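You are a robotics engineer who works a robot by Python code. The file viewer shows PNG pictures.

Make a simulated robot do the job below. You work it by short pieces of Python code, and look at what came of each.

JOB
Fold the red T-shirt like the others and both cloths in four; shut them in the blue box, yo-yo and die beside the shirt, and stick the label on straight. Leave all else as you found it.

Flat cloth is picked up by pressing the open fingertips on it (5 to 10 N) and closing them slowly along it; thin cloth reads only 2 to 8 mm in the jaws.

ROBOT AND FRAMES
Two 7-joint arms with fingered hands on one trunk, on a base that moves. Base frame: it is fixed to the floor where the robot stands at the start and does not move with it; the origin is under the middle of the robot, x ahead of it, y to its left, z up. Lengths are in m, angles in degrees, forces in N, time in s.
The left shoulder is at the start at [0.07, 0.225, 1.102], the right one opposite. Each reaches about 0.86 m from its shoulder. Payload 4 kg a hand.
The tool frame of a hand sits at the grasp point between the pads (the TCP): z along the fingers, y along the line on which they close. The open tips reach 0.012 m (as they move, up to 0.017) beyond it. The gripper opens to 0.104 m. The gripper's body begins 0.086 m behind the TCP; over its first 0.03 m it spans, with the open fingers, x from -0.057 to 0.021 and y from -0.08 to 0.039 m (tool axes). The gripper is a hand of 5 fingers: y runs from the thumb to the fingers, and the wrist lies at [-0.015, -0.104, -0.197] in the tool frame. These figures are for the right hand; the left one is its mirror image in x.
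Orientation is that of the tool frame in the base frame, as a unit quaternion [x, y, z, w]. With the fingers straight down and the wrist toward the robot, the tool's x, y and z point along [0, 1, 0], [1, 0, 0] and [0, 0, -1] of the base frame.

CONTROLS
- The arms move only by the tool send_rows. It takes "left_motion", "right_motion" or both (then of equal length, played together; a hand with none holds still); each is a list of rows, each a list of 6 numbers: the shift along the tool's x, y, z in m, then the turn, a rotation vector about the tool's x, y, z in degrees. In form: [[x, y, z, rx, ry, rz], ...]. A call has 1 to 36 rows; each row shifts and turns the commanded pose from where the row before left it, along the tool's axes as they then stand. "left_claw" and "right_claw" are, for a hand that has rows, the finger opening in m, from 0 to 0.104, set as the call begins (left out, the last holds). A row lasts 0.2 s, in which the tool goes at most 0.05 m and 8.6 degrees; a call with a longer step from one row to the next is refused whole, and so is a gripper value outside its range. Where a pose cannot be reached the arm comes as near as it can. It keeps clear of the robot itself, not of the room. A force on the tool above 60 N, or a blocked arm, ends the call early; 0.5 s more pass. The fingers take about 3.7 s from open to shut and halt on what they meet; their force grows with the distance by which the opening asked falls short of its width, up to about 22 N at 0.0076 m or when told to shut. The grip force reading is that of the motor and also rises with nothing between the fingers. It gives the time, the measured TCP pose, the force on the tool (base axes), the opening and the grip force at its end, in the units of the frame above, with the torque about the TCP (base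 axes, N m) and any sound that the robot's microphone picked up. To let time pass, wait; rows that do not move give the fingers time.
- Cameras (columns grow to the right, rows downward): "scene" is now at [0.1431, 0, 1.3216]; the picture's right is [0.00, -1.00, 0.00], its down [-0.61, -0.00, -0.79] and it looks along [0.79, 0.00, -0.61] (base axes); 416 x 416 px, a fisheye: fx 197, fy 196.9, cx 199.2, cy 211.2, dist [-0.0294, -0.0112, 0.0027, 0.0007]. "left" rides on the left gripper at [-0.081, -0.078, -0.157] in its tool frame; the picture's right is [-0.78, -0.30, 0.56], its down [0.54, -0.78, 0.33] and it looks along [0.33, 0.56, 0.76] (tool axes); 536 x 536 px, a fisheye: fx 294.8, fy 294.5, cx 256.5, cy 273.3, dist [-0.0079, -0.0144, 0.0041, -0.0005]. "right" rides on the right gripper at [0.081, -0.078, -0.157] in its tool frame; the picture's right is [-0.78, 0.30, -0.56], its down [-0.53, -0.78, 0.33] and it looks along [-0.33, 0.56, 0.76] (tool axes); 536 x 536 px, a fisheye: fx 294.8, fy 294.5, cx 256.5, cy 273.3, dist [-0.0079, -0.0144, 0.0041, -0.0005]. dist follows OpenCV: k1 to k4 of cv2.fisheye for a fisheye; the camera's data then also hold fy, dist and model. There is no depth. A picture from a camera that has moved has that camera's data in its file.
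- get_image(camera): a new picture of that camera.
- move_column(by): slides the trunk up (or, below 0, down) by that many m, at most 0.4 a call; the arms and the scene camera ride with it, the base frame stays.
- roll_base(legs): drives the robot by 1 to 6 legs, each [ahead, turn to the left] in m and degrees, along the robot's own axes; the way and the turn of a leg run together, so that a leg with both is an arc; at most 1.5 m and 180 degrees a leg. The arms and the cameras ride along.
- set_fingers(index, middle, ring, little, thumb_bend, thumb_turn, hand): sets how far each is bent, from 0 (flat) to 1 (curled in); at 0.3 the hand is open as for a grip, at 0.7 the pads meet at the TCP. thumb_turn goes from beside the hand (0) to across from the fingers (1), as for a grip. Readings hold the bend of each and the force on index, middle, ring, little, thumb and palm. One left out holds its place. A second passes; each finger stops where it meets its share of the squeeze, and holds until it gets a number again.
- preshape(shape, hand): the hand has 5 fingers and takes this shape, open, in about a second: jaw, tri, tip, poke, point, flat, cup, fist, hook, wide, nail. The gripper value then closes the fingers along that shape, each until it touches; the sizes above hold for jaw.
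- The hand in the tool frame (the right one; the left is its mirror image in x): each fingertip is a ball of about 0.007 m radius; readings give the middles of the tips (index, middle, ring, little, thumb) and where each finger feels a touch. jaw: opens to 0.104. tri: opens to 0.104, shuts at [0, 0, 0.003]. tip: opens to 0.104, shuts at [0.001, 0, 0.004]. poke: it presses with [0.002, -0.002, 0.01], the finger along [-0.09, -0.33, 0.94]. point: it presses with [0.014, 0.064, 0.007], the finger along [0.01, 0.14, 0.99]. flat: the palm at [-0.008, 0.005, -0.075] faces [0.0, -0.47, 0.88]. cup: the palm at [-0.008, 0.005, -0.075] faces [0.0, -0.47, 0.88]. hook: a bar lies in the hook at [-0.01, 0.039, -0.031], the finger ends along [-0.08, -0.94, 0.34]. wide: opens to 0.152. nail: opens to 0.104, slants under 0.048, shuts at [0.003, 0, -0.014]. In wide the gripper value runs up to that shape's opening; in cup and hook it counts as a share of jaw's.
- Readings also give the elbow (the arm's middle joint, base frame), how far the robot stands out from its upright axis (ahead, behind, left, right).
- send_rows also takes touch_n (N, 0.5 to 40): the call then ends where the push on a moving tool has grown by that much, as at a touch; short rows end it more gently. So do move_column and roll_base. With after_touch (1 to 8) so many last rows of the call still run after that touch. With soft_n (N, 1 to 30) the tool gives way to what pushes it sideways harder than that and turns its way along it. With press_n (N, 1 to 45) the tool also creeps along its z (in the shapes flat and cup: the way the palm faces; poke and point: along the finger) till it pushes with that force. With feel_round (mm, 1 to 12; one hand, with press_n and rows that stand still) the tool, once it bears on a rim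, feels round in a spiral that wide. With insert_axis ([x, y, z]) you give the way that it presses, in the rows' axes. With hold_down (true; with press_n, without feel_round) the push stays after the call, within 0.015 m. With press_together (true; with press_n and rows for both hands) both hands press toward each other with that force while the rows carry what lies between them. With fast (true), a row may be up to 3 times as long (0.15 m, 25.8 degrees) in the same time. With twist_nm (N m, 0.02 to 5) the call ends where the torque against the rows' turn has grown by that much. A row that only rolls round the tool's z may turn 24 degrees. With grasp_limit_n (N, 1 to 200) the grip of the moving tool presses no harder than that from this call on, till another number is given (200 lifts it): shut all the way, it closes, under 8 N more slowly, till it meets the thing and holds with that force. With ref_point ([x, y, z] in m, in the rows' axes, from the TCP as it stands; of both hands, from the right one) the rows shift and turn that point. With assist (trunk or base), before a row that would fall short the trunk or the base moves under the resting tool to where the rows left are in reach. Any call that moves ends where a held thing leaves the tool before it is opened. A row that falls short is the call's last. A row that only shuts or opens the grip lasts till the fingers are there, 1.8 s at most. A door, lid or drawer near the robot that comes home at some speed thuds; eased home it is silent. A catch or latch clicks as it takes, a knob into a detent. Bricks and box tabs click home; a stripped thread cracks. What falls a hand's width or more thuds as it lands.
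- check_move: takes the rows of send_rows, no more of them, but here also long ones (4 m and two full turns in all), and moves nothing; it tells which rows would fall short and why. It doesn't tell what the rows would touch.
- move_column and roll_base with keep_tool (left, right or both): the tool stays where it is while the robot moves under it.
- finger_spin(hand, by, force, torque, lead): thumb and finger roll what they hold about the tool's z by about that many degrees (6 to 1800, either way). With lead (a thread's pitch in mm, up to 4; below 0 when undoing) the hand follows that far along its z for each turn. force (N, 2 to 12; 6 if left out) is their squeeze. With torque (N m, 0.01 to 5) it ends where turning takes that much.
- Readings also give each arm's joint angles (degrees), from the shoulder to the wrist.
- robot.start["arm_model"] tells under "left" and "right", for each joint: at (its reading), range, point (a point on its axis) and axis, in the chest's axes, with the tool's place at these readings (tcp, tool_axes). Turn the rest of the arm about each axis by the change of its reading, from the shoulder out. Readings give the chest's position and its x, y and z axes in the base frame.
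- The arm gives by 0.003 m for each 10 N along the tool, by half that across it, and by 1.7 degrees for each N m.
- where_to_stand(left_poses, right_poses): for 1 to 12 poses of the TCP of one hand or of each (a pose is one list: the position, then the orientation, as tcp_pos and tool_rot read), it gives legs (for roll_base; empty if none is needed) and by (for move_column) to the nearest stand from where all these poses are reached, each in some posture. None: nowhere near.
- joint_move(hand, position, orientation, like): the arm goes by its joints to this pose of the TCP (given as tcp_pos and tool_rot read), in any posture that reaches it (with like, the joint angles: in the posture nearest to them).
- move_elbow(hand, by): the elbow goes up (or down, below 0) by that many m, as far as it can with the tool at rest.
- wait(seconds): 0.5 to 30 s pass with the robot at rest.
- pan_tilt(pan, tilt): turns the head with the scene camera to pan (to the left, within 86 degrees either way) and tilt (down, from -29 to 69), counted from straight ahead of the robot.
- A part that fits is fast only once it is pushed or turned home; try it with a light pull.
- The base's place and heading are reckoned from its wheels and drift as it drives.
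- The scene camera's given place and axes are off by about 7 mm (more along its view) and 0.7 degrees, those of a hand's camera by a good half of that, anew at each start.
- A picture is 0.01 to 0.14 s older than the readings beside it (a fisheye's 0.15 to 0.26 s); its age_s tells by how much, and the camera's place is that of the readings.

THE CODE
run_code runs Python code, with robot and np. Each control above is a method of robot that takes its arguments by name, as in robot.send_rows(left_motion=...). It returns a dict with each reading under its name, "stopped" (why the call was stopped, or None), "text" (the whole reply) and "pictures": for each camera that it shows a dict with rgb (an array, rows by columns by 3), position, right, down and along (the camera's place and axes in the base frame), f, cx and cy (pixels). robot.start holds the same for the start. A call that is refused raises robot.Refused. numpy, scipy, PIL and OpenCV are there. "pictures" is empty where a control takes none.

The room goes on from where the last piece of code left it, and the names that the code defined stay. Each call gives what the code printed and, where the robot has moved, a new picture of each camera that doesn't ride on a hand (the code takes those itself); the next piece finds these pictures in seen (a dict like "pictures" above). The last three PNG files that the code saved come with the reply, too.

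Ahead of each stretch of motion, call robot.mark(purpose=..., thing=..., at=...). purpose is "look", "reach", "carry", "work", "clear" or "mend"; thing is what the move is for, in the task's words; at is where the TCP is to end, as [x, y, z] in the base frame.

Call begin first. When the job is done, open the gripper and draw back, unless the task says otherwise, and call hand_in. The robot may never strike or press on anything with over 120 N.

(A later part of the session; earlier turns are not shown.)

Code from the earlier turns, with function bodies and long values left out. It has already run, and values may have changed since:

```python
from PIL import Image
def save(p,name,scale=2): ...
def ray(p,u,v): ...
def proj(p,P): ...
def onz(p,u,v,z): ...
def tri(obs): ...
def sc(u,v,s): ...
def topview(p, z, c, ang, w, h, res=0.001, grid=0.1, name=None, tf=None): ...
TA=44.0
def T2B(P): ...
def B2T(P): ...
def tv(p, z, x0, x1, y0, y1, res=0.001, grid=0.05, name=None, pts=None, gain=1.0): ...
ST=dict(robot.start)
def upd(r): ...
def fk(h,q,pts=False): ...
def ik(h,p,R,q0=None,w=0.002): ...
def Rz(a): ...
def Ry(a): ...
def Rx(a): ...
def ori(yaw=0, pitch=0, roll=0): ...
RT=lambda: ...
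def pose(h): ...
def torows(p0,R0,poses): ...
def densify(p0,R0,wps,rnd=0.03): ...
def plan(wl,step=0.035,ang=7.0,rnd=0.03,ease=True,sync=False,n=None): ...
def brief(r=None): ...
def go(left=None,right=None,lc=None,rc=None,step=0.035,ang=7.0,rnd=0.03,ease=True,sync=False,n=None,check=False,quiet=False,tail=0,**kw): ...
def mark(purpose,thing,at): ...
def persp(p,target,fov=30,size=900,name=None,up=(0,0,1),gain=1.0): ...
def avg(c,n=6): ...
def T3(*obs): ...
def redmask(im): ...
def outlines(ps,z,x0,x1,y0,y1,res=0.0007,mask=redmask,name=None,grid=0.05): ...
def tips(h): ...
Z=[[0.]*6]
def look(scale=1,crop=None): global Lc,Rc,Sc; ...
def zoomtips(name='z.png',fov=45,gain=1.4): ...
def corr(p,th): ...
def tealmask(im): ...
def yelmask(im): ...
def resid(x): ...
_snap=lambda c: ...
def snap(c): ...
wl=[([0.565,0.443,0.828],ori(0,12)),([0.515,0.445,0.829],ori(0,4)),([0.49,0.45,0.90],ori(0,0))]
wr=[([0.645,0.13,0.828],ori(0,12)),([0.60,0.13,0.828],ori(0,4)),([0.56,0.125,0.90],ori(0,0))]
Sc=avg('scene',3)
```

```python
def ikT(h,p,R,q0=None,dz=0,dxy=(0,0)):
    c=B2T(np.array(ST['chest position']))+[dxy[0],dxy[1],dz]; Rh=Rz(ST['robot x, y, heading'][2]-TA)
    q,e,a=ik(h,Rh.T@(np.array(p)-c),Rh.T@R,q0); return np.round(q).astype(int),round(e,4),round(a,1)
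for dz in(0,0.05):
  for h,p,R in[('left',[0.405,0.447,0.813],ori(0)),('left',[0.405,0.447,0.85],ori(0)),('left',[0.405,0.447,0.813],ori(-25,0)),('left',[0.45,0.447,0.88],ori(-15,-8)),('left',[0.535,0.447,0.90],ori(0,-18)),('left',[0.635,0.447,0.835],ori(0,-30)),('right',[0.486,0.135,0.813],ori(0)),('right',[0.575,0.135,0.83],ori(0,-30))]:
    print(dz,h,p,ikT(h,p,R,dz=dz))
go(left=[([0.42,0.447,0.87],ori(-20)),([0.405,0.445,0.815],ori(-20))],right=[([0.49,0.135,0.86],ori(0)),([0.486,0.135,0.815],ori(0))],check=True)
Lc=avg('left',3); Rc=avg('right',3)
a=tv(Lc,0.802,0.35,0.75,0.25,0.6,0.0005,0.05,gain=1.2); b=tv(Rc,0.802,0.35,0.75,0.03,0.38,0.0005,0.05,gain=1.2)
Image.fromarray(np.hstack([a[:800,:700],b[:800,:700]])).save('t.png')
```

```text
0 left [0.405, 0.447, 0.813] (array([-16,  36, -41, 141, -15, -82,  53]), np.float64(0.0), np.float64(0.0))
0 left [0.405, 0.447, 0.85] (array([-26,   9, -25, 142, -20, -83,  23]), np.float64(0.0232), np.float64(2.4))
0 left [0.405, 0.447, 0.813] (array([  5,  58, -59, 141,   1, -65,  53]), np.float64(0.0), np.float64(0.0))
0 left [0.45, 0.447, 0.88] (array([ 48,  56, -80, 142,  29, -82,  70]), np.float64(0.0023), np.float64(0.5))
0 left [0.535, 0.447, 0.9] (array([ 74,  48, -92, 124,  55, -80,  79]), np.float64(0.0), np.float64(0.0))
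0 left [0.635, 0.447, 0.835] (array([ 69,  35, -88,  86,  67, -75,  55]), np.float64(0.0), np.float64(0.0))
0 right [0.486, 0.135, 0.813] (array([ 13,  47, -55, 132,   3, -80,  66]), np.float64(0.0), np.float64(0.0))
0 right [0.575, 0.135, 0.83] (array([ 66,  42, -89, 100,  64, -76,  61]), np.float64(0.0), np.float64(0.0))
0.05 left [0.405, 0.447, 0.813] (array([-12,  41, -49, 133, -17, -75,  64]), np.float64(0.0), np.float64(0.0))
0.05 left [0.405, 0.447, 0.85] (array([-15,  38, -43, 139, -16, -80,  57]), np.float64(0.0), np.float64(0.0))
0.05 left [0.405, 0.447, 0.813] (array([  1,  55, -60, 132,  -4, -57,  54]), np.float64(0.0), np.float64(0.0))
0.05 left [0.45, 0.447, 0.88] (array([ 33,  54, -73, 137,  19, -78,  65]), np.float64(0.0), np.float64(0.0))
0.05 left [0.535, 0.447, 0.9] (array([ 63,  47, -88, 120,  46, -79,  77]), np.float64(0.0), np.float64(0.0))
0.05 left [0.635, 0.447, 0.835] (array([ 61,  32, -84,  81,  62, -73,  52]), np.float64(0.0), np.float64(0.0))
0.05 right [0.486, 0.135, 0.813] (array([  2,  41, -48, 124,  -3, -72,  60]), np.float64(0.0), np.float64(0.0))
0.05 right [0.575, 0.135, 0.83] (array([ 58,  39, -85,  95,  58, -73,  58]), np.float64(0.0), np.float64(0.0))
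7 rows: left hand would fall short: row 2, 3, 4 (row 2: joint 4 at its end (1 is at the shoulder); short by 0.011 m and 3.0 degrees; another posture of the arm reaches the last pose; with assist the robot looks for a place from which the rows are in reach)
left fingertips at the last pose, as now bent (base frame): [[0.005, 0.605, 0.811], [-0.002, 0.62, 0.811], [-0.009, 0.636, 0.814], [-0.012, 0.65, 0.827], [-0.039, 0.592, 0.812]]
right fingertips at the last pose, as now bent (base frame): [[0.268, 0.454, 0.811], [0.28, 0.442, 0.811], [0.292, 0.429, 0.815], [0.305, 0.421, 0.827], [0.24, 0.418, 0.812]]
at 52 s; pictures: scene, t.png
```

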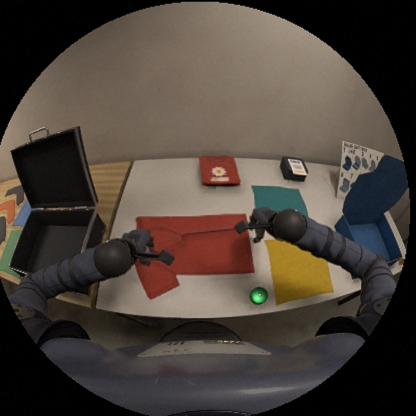

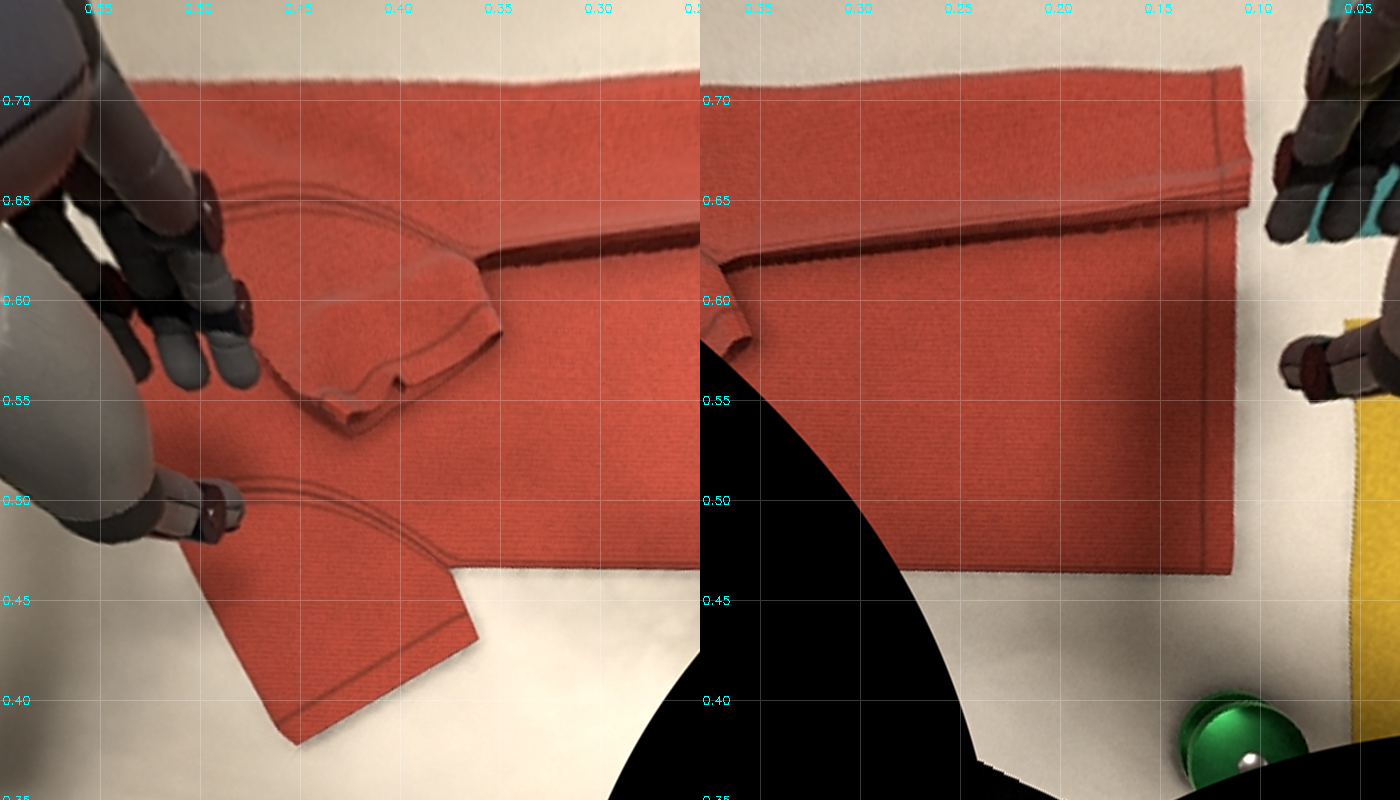

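```python
mark('reach','red T-shirt',[0.407,0.446,0.813])
upd(robot.move_column(by=0.06))
wl=[([0.43,0.446,0.87],ori(0,1)),([0.407,0.446,0.835],ori(0,2)),([0.407,0.446,0.816],ori(0,2))]
wr=[([0.50,0.135,0.87],ori(0,1)),([0.487,0.135,0.835],ori(0,2)),([0.487,0.135,0.816],ori(0,2))]
r=go(left=wl,right=wr,check=True)
if 'every row' in r['text']:
    go(left=wl,right=wr,lc=0.027,rc=0.025,step=0.025,rnd=0.02,quiet=True)
    r=upd(robot.send_rows(left_motion=Z*5,right_motion=Z*5,press_n=6)); brief(r)
    print(tips('left'),tips('right'))
    mark('work','red T-shirt',[0.417,0.446,0.813])
    rows=[[0,0.0017,0,0,0,0]]*6+Z*4
    r=upd(robot.send_rows(left_motion=rows,right_motion=rows,left_claw=0,right_claw=0,press_n=6,grasp_limit_n=8)); brief(r)
    print(ST['left_fingertips'],ST['right_fingertips'])
    look(); zoomtips(fov=50)
```

```text
7 rows: every row is in reach
left fingertips at the last pose, as now bent (base frame): [[0.003, 0.615, 0.813], [-0.009, 0.627, 0.813], [-0.021, 0.639, 0.816], [-0.029, 0.651, 0.83], [-0.034, 0.588, 0.813]]
right fingertips at the last pose, as now bent (base frame): [[0.269, 0.455, 0.814], [0.281, 0.443, 0.814], [0.293, 0.431, 0.818], [0.305, 0.422, 0.83], [0.24, 0.419, 0.813]]
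 > left_mean force: [-0.31, 0.35, 3.34]
 > right_mean force: [-0.72, 0.35, 2.1]
 > left joints allow a turn about the tool's z of: [100.0, -90.0]
 > right joints allow a turn about the tool's z of: [90.0, -70.0]
l [0.4072 0.446  0.814 ] z [ 0.03  0.   -1.  ] y [ 1.   -0.    0.03] F [-0.5 -0.4  6.6] w 0.0275 gf 0.1 ff [0.0, 0.1, 0.0, 0.0, 0.0, 0.1] q [  7  48 -72 130 -19 -78  82]
r [0.4876 0.1345 0.8132] z [ 0.03 -0.   -1.  ] y [1.   0.   0.03] F [-1.3  0.5  5.6] w 0.0241 gf 0.0 ff [0.0, 0.1, 0.0, 0.1, 0.0, 0.0] q [ 18  48 -70 122  -5 -71  78]
t 56.8 chest [0.1086 0.3001 1.2828] hd -0.4
[[0.4275 0.4403 0.811 ]
 [0.4286 0.4572 0.8109]
 [0.428  0.4742 0.8139]
 [0.4294 0.4881 0.8277]
 [0.3866 0.4459 0.8096]] [[0.5071 0.1408 0.8105]
 [0.5065 0.1239 0.8103]
 [0.508  0.1063 0.8147]
 [0.5096 0.0921 0.8265]
 [0.468  0.1338 0.8093]]
 > left_mean force: [-0.37, -0.71, 5.24]
 > right_mean force: [-2.01, -1.62, 5.41]
 > left joints allow a turn about the tool's z of: [90.0, -90.0]
 > right joints allow a turn about the tool's z of: [90.0, -70.0]
l [0.4173 0.4459 0.8134] z [ 0.03 -0.   -1.  ] y [ 1.   -0.    0.03] F [-0.6  0.2  4.4] w 0.0 gf 8.1 ff [0.0, 0.0, 0.0, 0.0, 0.0, 0.0] q [  8  48 -71 129 -17 -77  81]
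r [0.4976 0.1351 0.8137] z [ 0.04 -0.   -1.  ] y [1.   0.01 0.04] F [-2.5  0.1  5.8] w 0.0 gf 8.1 ff [0.0, 0.0, 0.1, 0.0, 0.1, 0.0] q [ 19  48 -69 121  -4 -70  77]
t 59.0 chest [0.108  0.3005 1.2827] hd -0.4
[[-0.0072, 0.0036, 0.0038], [0.0111, -0.0025, 0.0041], [0.0284, -0.0004, 0.0008], [0.0437, 0.0021, -0.0124], [0.0002, -0.0051, 0.0033]] [[0.0054, 0.0029, 0.0044], [-0.0094, 0.0017, 0.0043], [-0.0272, 0.0003, 0.0004], [-0.0428, 0.0019, -0.012], [-0.0003, -0.0092, 0.0043]]
at 59 s; pictures: scene, h.png, z.png
```

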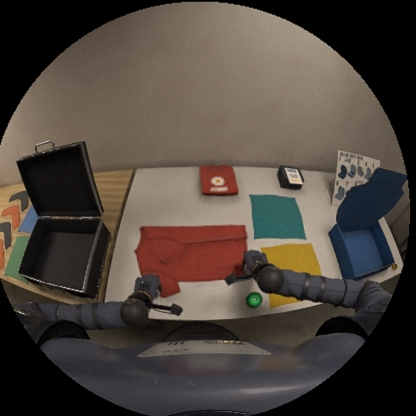

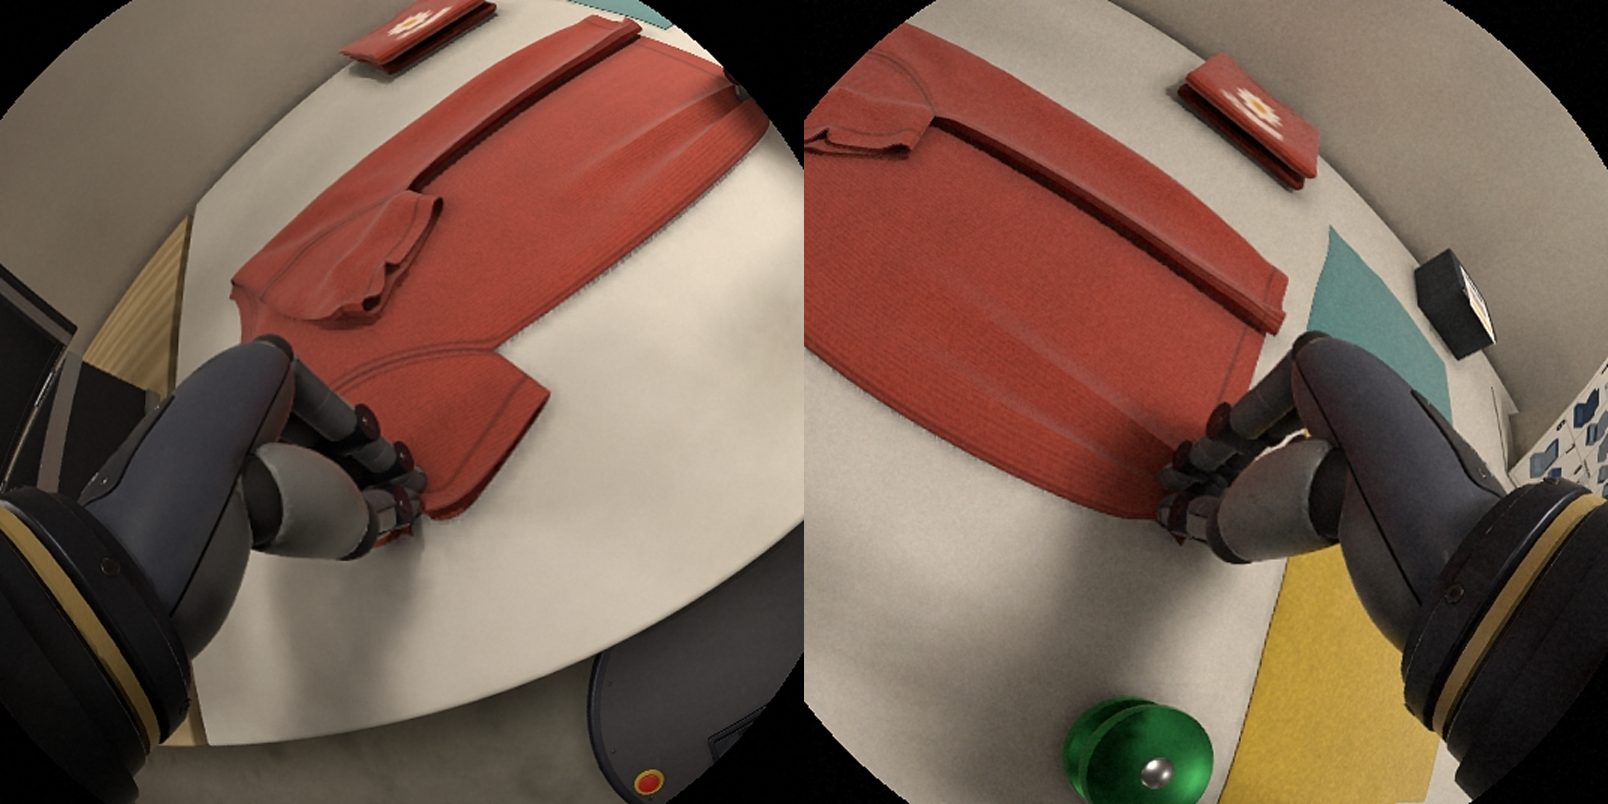

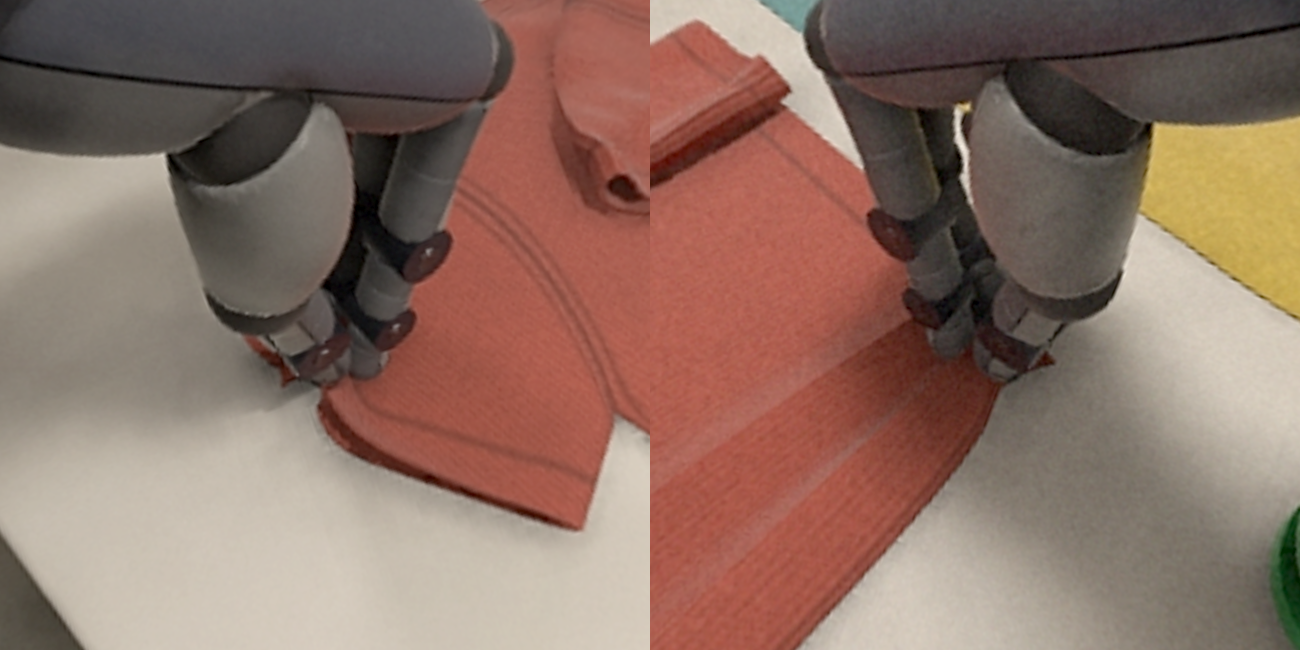

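```python
mark('work','red T-shirt',[0.52,0.446,0.9])
wl=[([0.428,0.446,0.85],ori(0,-2)),([0.465,0.447,0.888],ori(0,-8)),([0.52,0.447,0.902],ori(0,-15))]
wr=[([0.50,0.134,0.832],ori(0,-2)),([0.512,0.133,0.843],ori(0,-8)),([0.53,0.132,0.849],ori(0,-15))]
r=go(left=wl,right=wr,step=0.018,sync=True,grasp_limit_n=5)
print(ST['left_fingertips'],ST['right_fingertips'])
look(); zoomtips(fov=70)
```

```text
> left joints allow a turn about the tool's z of: [230.0, -30.0]
 > right joints allow a turn about the tool's z of: [110.0, -220.0]
l [0.5206 0.4469 0.9004] z [-0.26  0.   -0.97] y [ 0.97 -0.   -0.26] F [-0.6 -0.4  0.4] w 0.0 gf 2.9 ff [0.0, 0.1, 0.0, 0.0, 0.1, 0.0] q [ 31  42 -55 123  30 -92  62]
r [0.5302 0.1311 0.8463] z [-0.26  0.   -0.96] y [ 0.96 -0.   -0.26] F [-1.6  0.7 -0.4] w 0.0 gf 4.4 ff [0.0, 0.1, 0.1, 0.0, 0.1, 0.0] q [ 32  45 -63 115  29 -79  62]
t 61.9 chest [0.1093 0.3004 1.2827] hd -0.4
[[-0.0058, 0.0019, 0.0036], [0.0107, 0.0032, 0.0048], [0.0283, 0.0034, 0.0009], [0.0431, 0.006, -0.0122], [0.0011, -0.0068, 0.0034]] [[0.0072, 0.0036, 0.0038], [-0.0107, 0.0019, 0.0043], [-0.0272, 0.0003, 0.0004], [-0.0428, 0.0019, -0.012], [-0.0003, -0.0092, 0.0043]]
at 63 s; pictures: scene, h.png, z.png
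```

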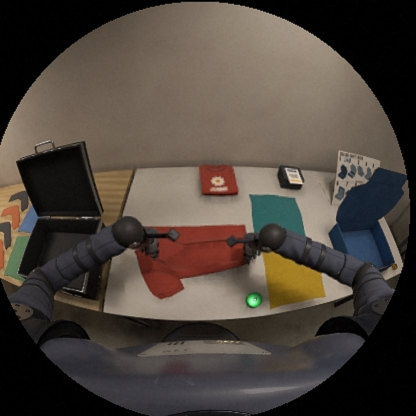

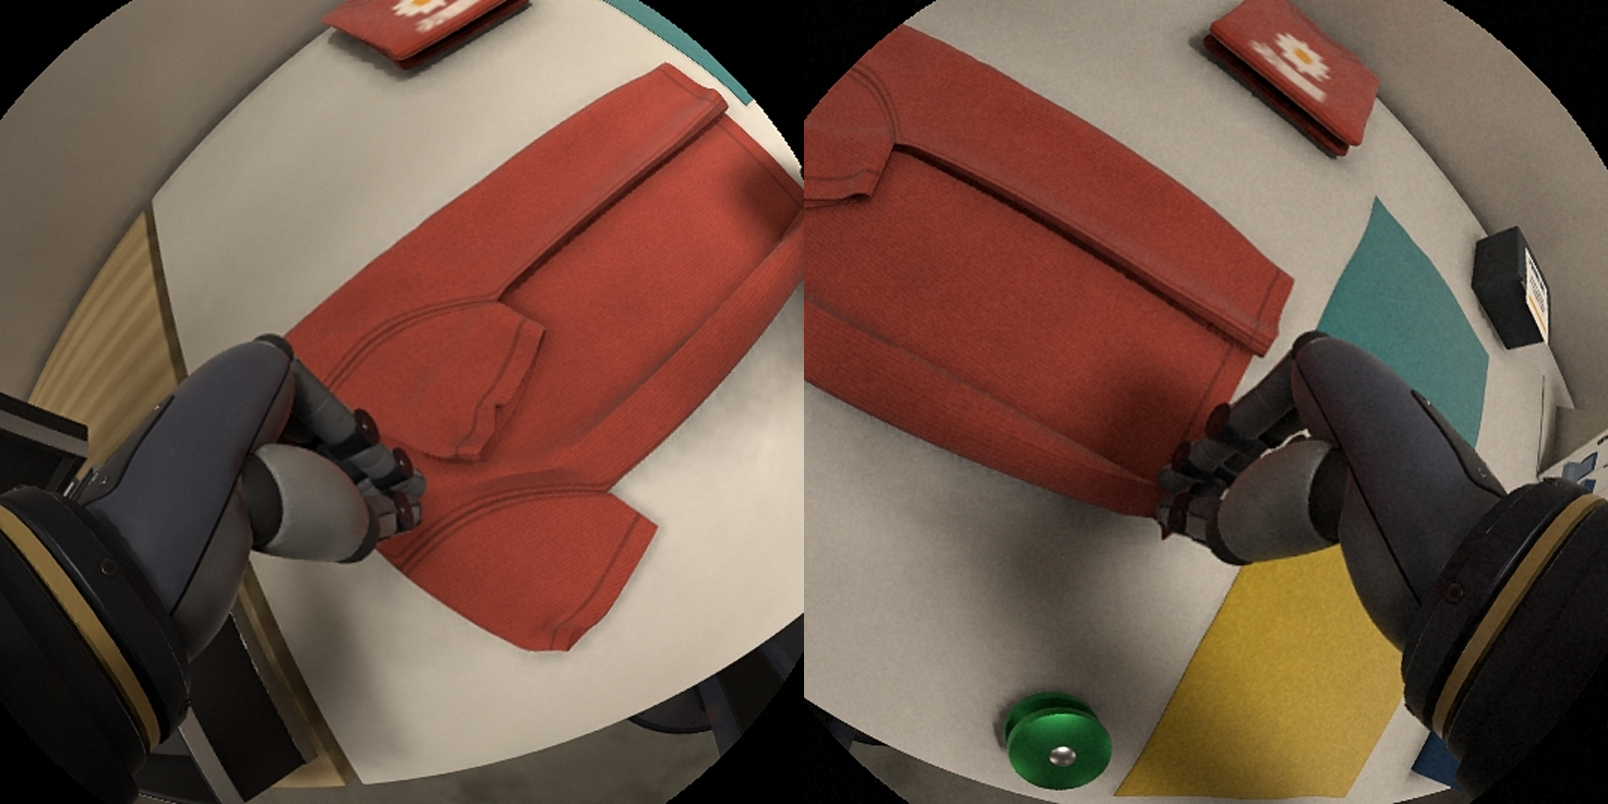

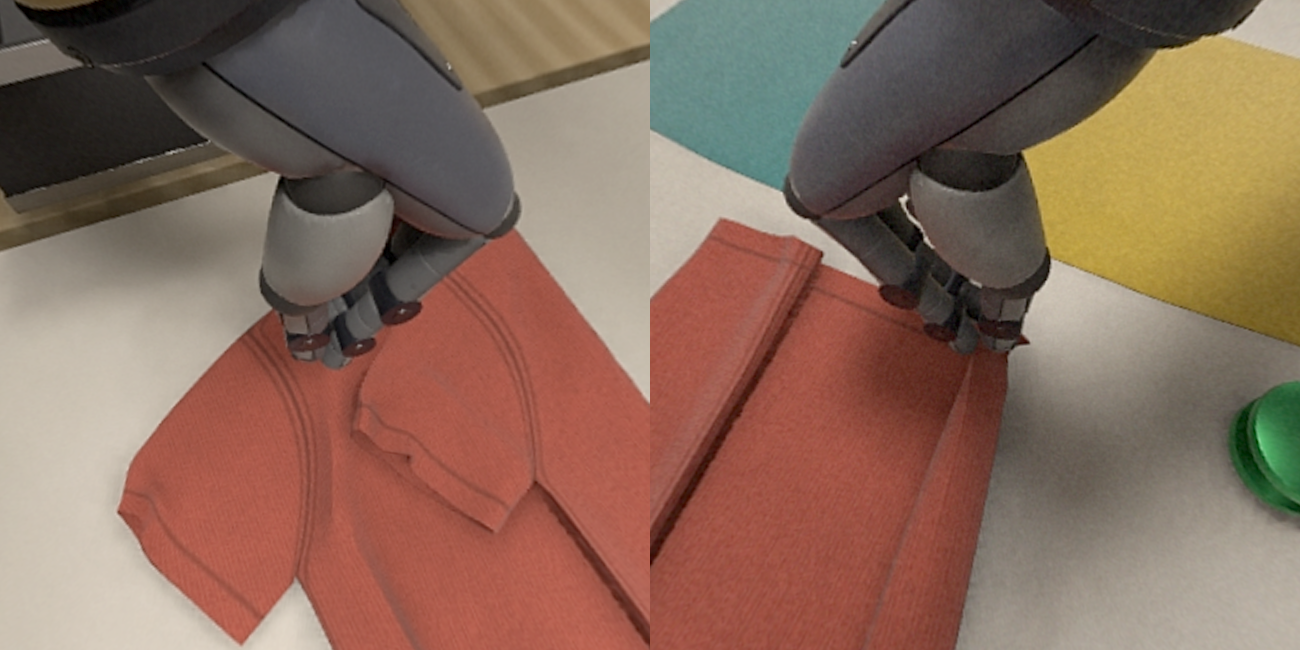

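```python
Lc=avg('left',3)
tv(Lc,0.803,0.35,0.7,0.25,0.6,0.0004,0.05,gain=1.2,name='t.png');
```

```text
at 65 s; pictures: t.png
```

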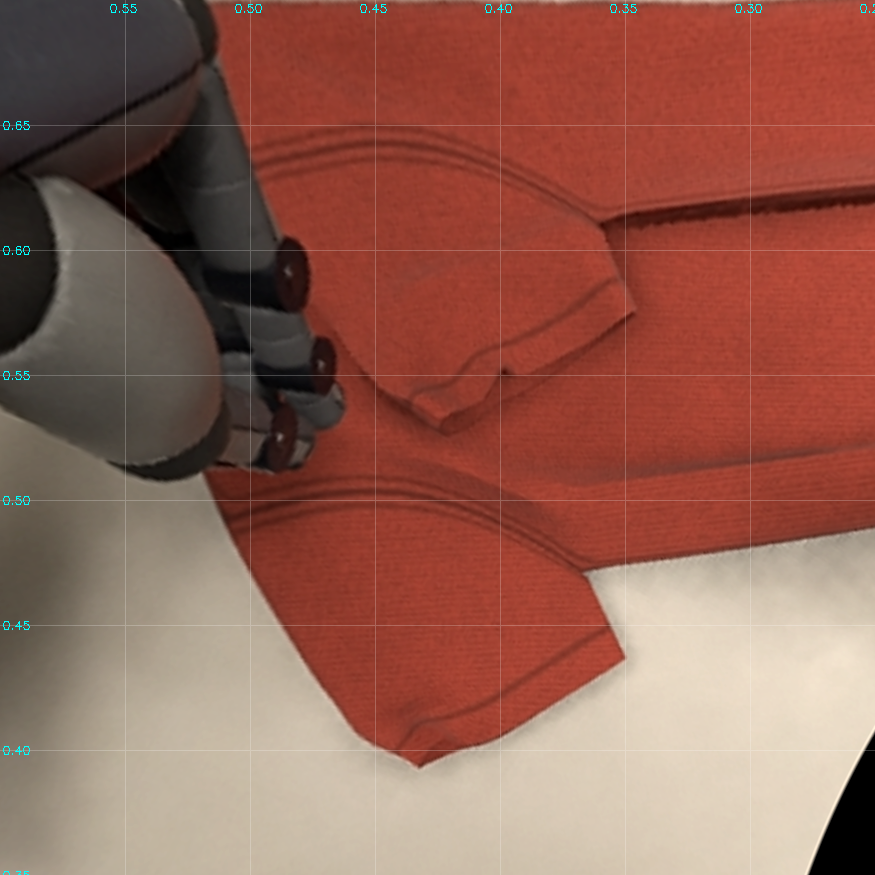

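```python
mark('mend','red T-shirt',[0.43,0.43,0.813])
wl=[([0.45,0.435,0.865],ori(0,-2)),([0.43,0.43,0.835],ori(0,1)),([0.43,0.43,0.816],ori(0,1))]
go(left=wl,lc=0.035,step=0.018,rnd=0.02,quiet=True)
r=upd(robot.send_rows(left_motion=Z*6,press_n=7)); brief(r)
print(tips('left'))
rows=[[0,0.0015,0,0,0,0]]*7+Z*4
r=upd(robot.send_rows(left_motion=rows,left_claw=0,press_n=7,grasp_limit_n=9)); brief(r)
print(ST['left_fingertips'],ST['right_fingertips'])
look(); zoomtips(fov=45,name='z0.png')
mark('work','red T-shirt',[0.447,0.436,0.85])
r=go(left=[([0.447,0.436,0.853],ori(0,-3))],step=0.014)
print(ST['left_fingertips'],ST['right_fingertips'])
look(); zoomtips(fov=60)
```

```text
> left_mean force: [0.09, 0.56, 4.8]
 > right_mean force: [-1.62, -0.74, -0.57]
 > left joints allow a turn about the tool's z of: [90.0, -80.0]
l [0.4299 0.4299 0.813 ] z [ 0.01  0.   -1.  ] y [ 1.   -0.    0.01] F [0.7 0.4 5.8] w 0.0374 gf 5.3 ff [0.1, 0.0, 0.0, 0.0, 0.0, 0.0] q [ 10  44 -70 128 -14 -79  78]
r [0.5298 0.131  0.8464] z [-0.26  0.   -0.97] y [ 0.97 -0.   -0.26] F [-1.6  0.6 -0.5] w 0.0 gf 5.1 ff [0.0, 0.1, 0.0, 0.0, 0.1, 0.0] q [ 32  45 -63 116  29 -79  62]
t 69.6 chest [0.1089 0.3002 1.2822] hd -0.4
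[[0.454  0.4237 0.8102]
 [0.4542 0.4411 0.8091]
 [0.4514 0.4574 0.8129]
 [0.4546 0.4722 0.8256]
 [0.4048 0.4301 0.8104]]
 > left_mean force: [-1.19, -0.42, 7.66]
 > right_mean force: [-1.65, -0.73, -0.54]
 > left joints allow a turn about the tool's z of: [90.0, -80.0]
l [0.4407 0.4297 0.8117] z [ 0.02 -0.   -1.  ] y [ 1.   -0.    0.02] F [-0.9  0.6  7.8] w 0.0093 gf 8.9 ff [0.0, 0.0, 0.0, 0.0, 0.0, 0.0] q [ 11  44 -70 126 -12 -78  78]
r [0.5295 0.131  0.8465] z [-0.26  0.   -0.97] y [ 0.97 -0.   -0.26] F [-1.7  0.7 -0.5] w 0.0 gf 5.4 ff [0.0, 0.1, 0.0, 0.1, 0.0, 0.1] q [ 32  45 -63 116  29 -79  62]
t 72.5 chest [0.1084 0.3001 1.2822] hd -0.4
[[-0.0061, 0.0089, 0.0034], [0.0115, 0.0085, 0.0034], [0.0287, 0.0059, -0.0002], [0.0435, 0.0081, -0.012], [-0.001, -0.0068, 0.0006]] [[0.0072, 0.0036, 0.0038], [-0.0107, 0.0019, 0.0043], [-0.0272, 0.0003, 0.0004], [-0.0428, 0.0019, -0.012], [-0.0003, -0.0092, 0.0043]]
 > left joints allow a turn about the tool's z of: [290.0, -40.0]
l [0.447  0.4366 0.8503] z [-0.05  0.01 -1.  ] y [ 1.    0.01 -0.05] F [ 0.3 -0.4 -1. ] w 0.0055 gf 9.4 ff [0.1, 0.1, 0.1, 0.1, 0.0, 0.0] q [ 14  45 -65 132  -2 -85  73]
r [0.5301 0.131  0.8464] z [-0.26  0.   -0.97] y [ 0.97 -0.   -0.26] F [-1.5  0.8 -0.1] w 0.0 gf 4.4 ff [0.0, 0.1, 0.0, 0.0, 0.0, 0.1] q [ 32  45 -63 116  29 -79  62]
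t 74.0 chest [0.1093 0.3003 1.2822] hd -0.4
[[-0.0058, 0.0091, 0.0029], [0.0107, 0.0074, 0.0024], [0.0278, 0.004, 0.0001], [0.0431, 0.0059, -0.0122], [-0.0017, -0.0065, 0.001]] [[0.0072, 0.0036, 0.0038], [-0.0107, 0.0019, 0.0043], [-0.0272, 0.0003, 0.0004], [-0.0428, 0.0019, -0.012], [-0.0003, -0.0092, 0.0043]]
at 74 s; pictures: scene, z0.png, h.png, z.png
```

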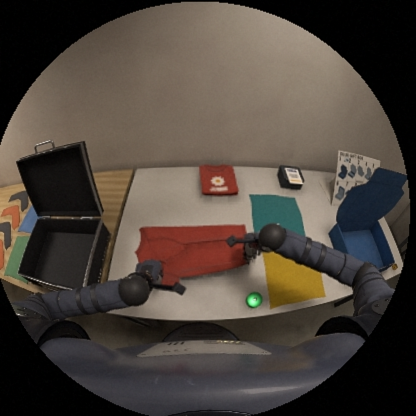

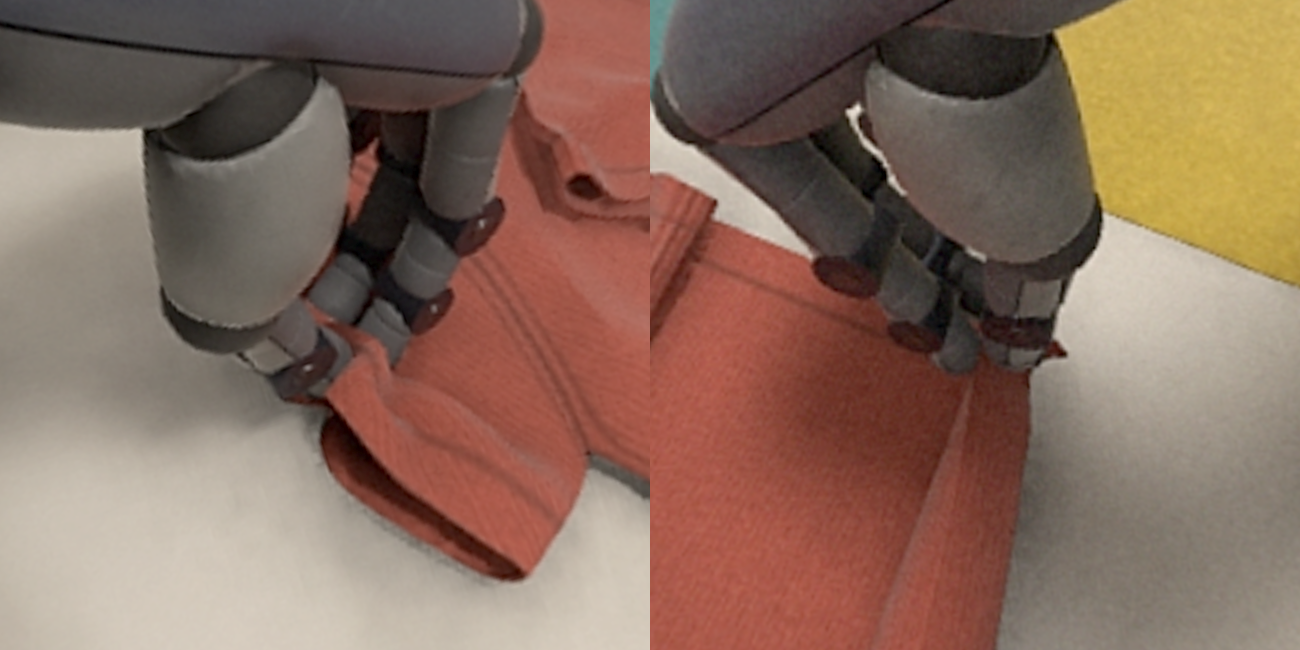

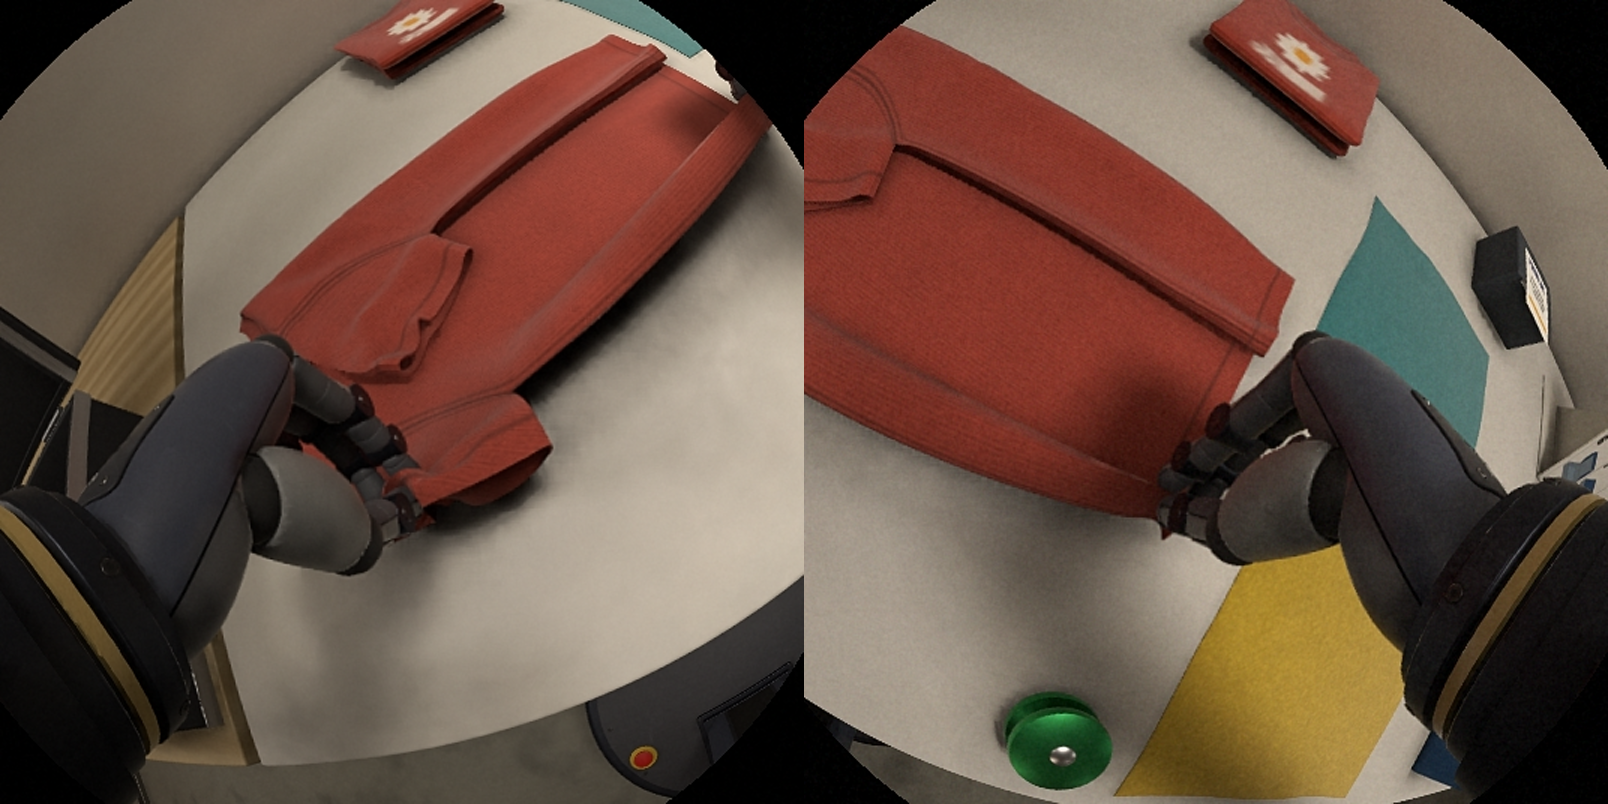

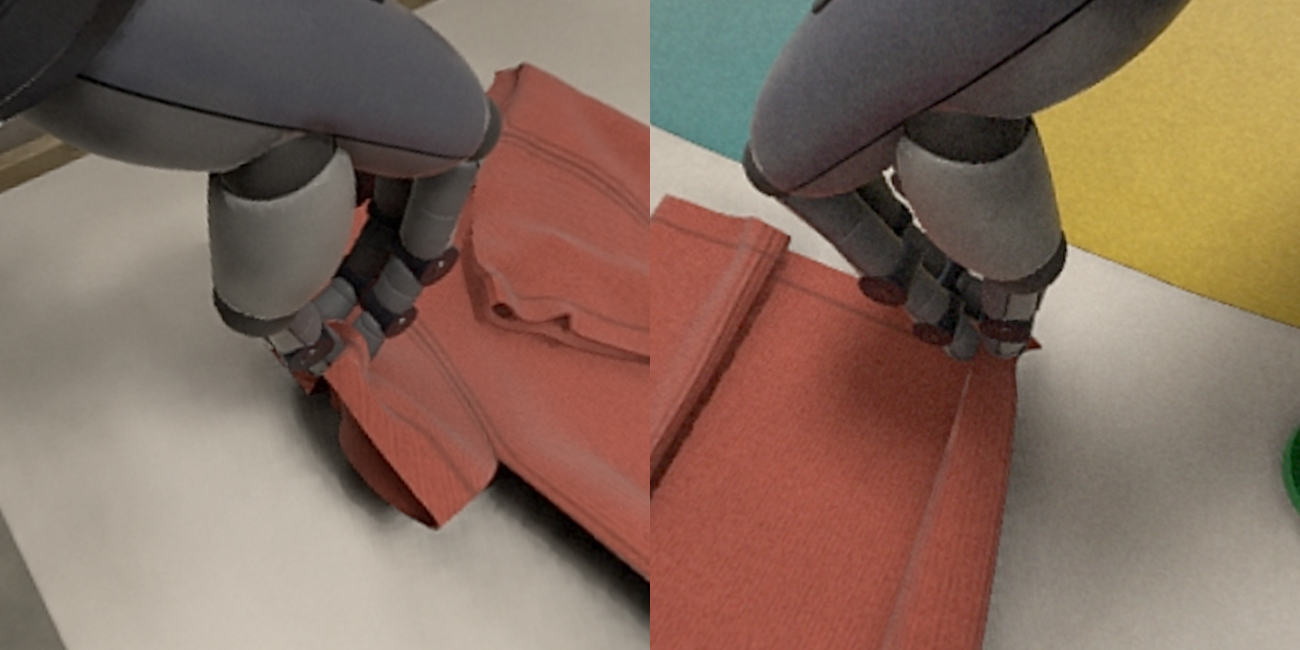

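```python
mark('work','red T-shirt',[0.6,0.443,0.85])
wl=[([0.48,0.44,0.88],ori(0,-9)),([0.53,0.443,0.888],ori(0,-17)),([0.575,0.443,0.875],ori(0,-25)),([0.598,0.443,0.852],ori(0,-30))]
wr=[([0.532,0.13,0.846],ori(0,-17)),([0.538,0.13,0.845],ori(0,-21)),([0.55,0.13,0.841],ori(0,-26)),([0.558,0.13,0.835],ori(0,-30))]
r=go(left=wl,right=wr,step=0.018,sync=True)
look(); zoomtips(fov=80)
Sc=avg('scene',3); tv(Sc,0.808,0.35,0.8,0.0,0.66,0.0006,name='t2.png',gain=1.3);
```

```text
> left joints allow a turn about the tool's z of: [110.0, -110.0]
 > right joints allow a turn about the tool's z of: [130.0, -130.0]
l [0.5979 0.4428 0.8516] z [-0.5   0.   -0.86] y [ 0.86 -0.   -0.5 ] F [-0.1  0.8  1.4] w 0.0055 gf 9.3 ff [0.0, 0.1, 0.1, 0.0, 0.1, 0.1] q [ 40  29 -54  91  43 -90  45]
r [0.5588 0.1303 0.8346] z [-0.5  -0.   -0.87] y [ 0.87  0.   -0.5 ] F [-0.2  1.1 -0.9] w 0.0 gf 5.0 ff [0.0, 0.1, 0.0, 0.0, 0.0, 0.0] q [ 39  38 -61  98  46 -84  50]
t 76.8 chest [0.1098 0.3001 1.2828] hd -0.4
at 77 s; pictures: scene, h.png, z.png, t2.png
```

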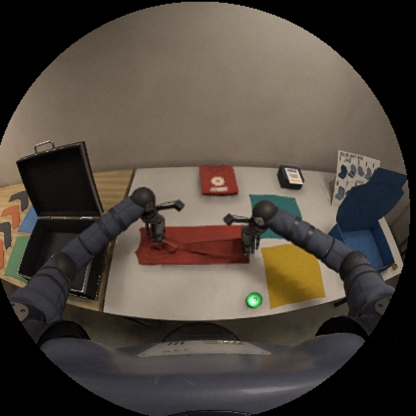

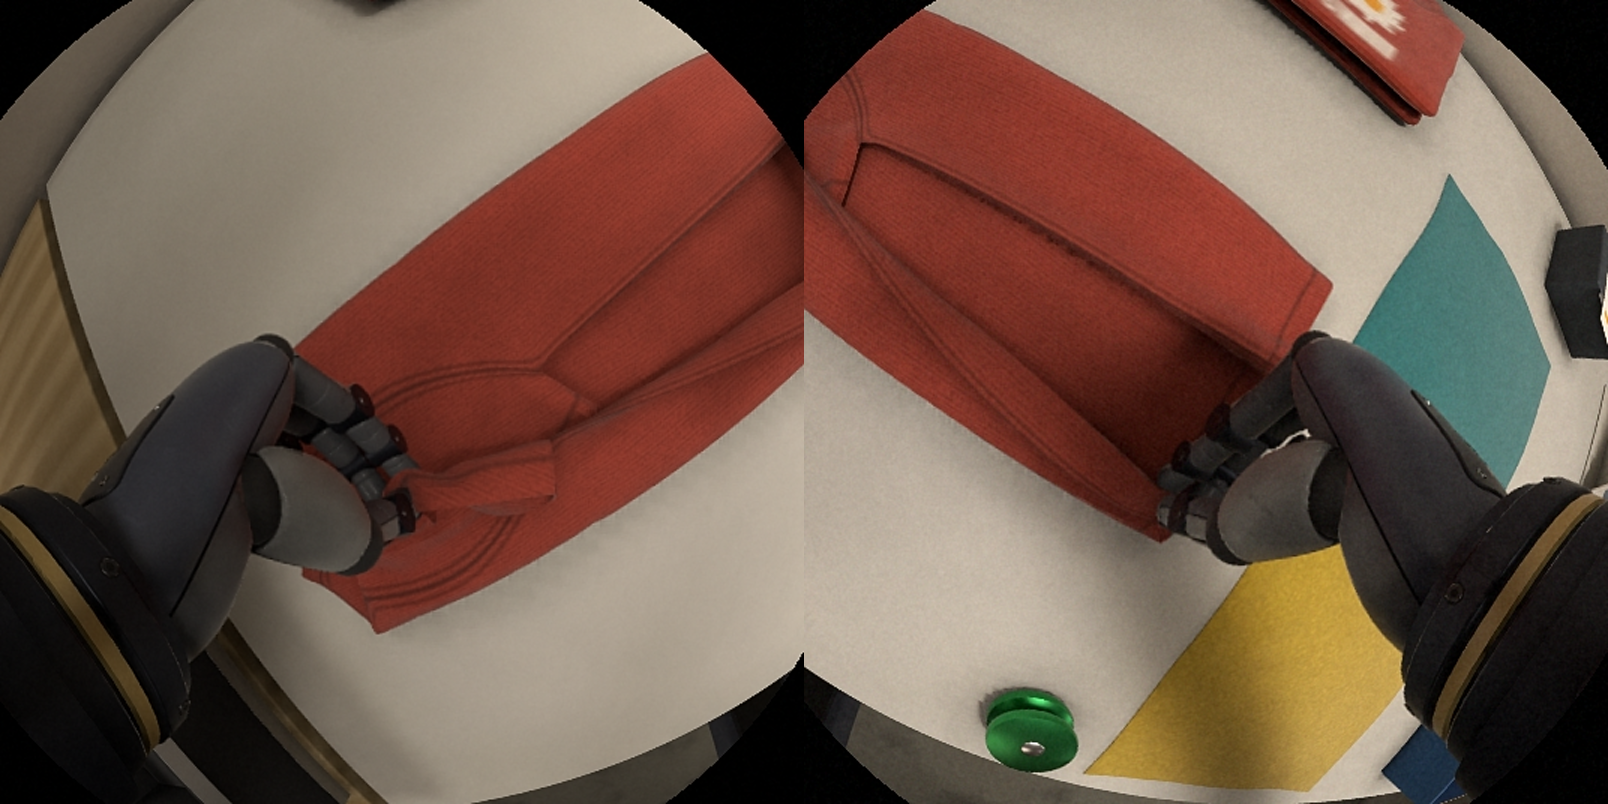

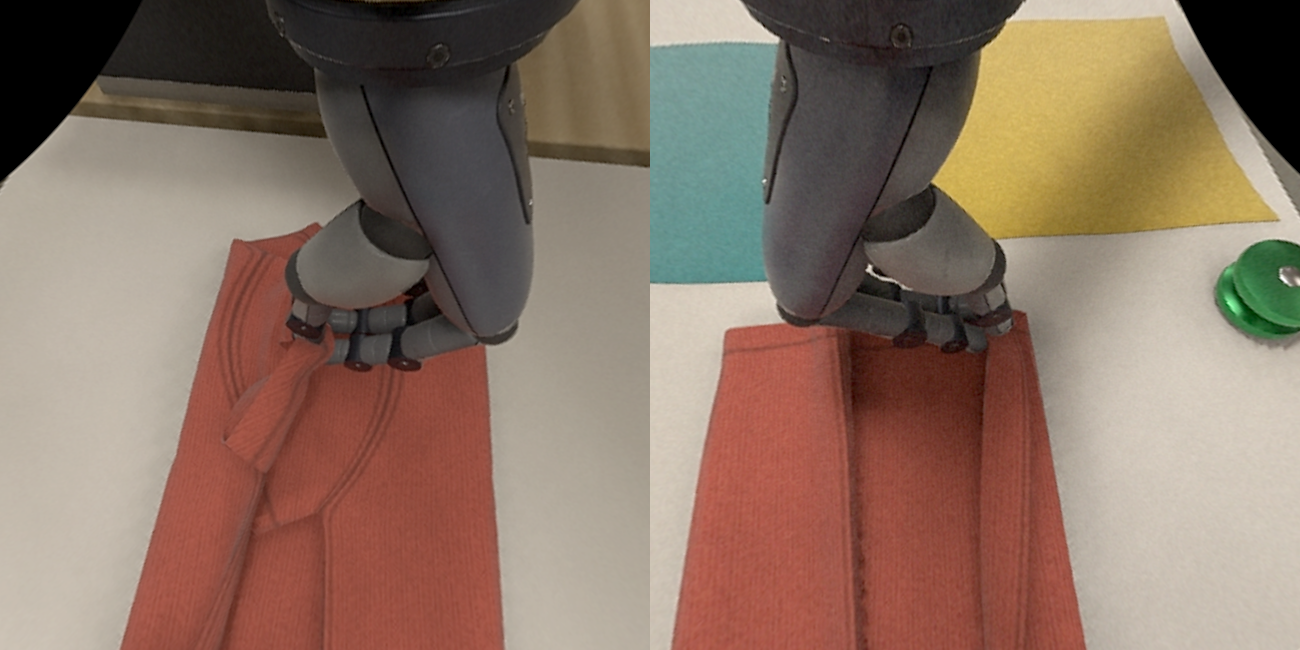

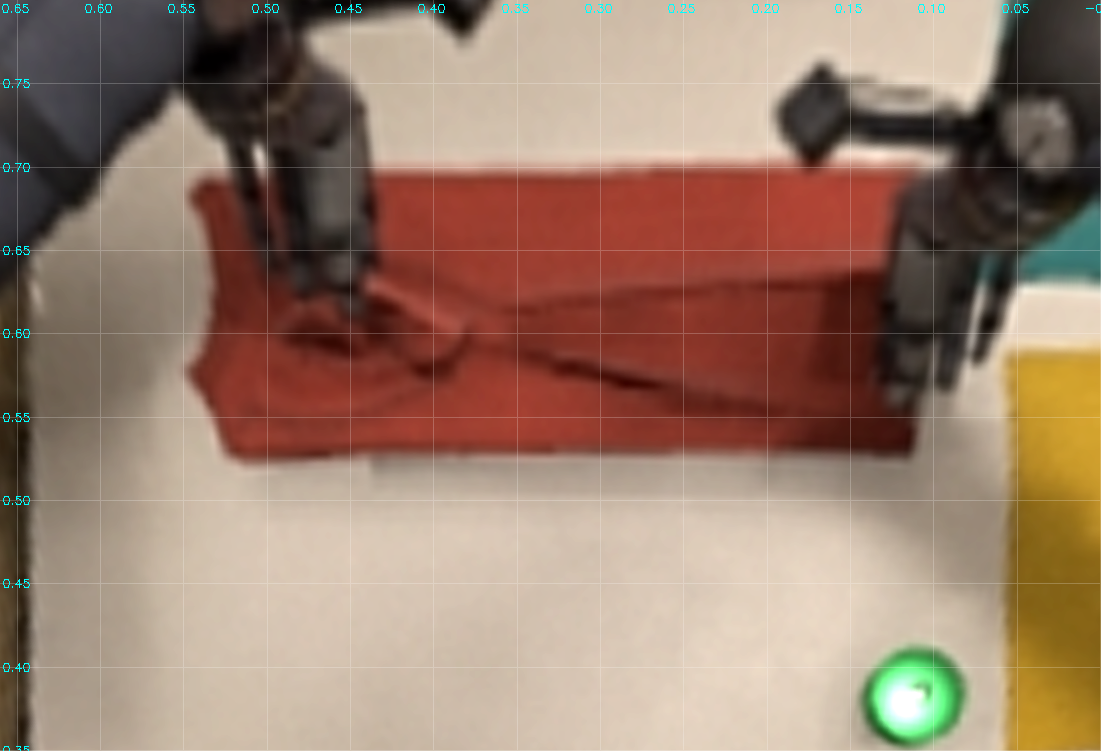

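```python
r=go(left=[([0.618,0.443,0.838],ori(0,-30))],right=[([0.568,0.13,0.83],ori(0,-30))],step=0.012,quiet=True)
mark('clear','red T-shirt',[0.72,0.45,0.9])
r=go(left=[([0.626,0.443,0.841],ori(0,-20))],right=[([0.576,0.13,0.832],ori(0,-20))],n=5,lc=0.028,rc=0.028,quiet=True)
look(); zoomtips(fov=80,name='z0.png')
wl=[([0.648,0.445,0.840],ori(0,0)),([0.70,0.447,0.842],ori(0,12)),([0.71,0.46,0.91],ori(0,5))]
wr=[([0.59,0.13,0.830],ori(0,0)),([0.63,0.13,0.833],ori(0,12)),([0.63,0.12,0.91],ori(0,5))]
r=go(left=wl,right=wr,step=0.018,sync=True,rnd=0.015)
look()
Sc=avg('scene',3); tv(Sc,0.808,0.35,0.8,0.0,0.66,0.0006,name='t2.png',gain=1.3);
```

```text
> left joints allow a turn about the tool's z of: [170.0, -80.0]
 > right joints allow a turn about the tool's z of: [60.0, -230.0]
l [0.7097 0.4594 0.9107] z [ 0.09  0.   -1.  ] y [1.   0.   0.09] F [ 0.7 -0.4 -1.7] w 0.0261 gf 0.0 ff [0.1, 0.0, 0.1, 0.1, 0.0, 0.0] q [ 40  34 -54  98  18 -70  53]
r [0.6295 0.1198 0.9104] z [ 0.09 -0.   -1.  ] y [ 1.   -0.    0.09] F [-0.2  0.3  0.3] w 0.0287 gf 0.1 ff [0.0, 0.1, 0.0, 0.0, 0.1, 0.0] q [ 36  45 -59 115  16 -72  62]
t 83.0 chest [0.1092 0.3002 1.2828] hd -0.4
at 83 s; pictures: scene, z0.png, h.png, t2.png
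```

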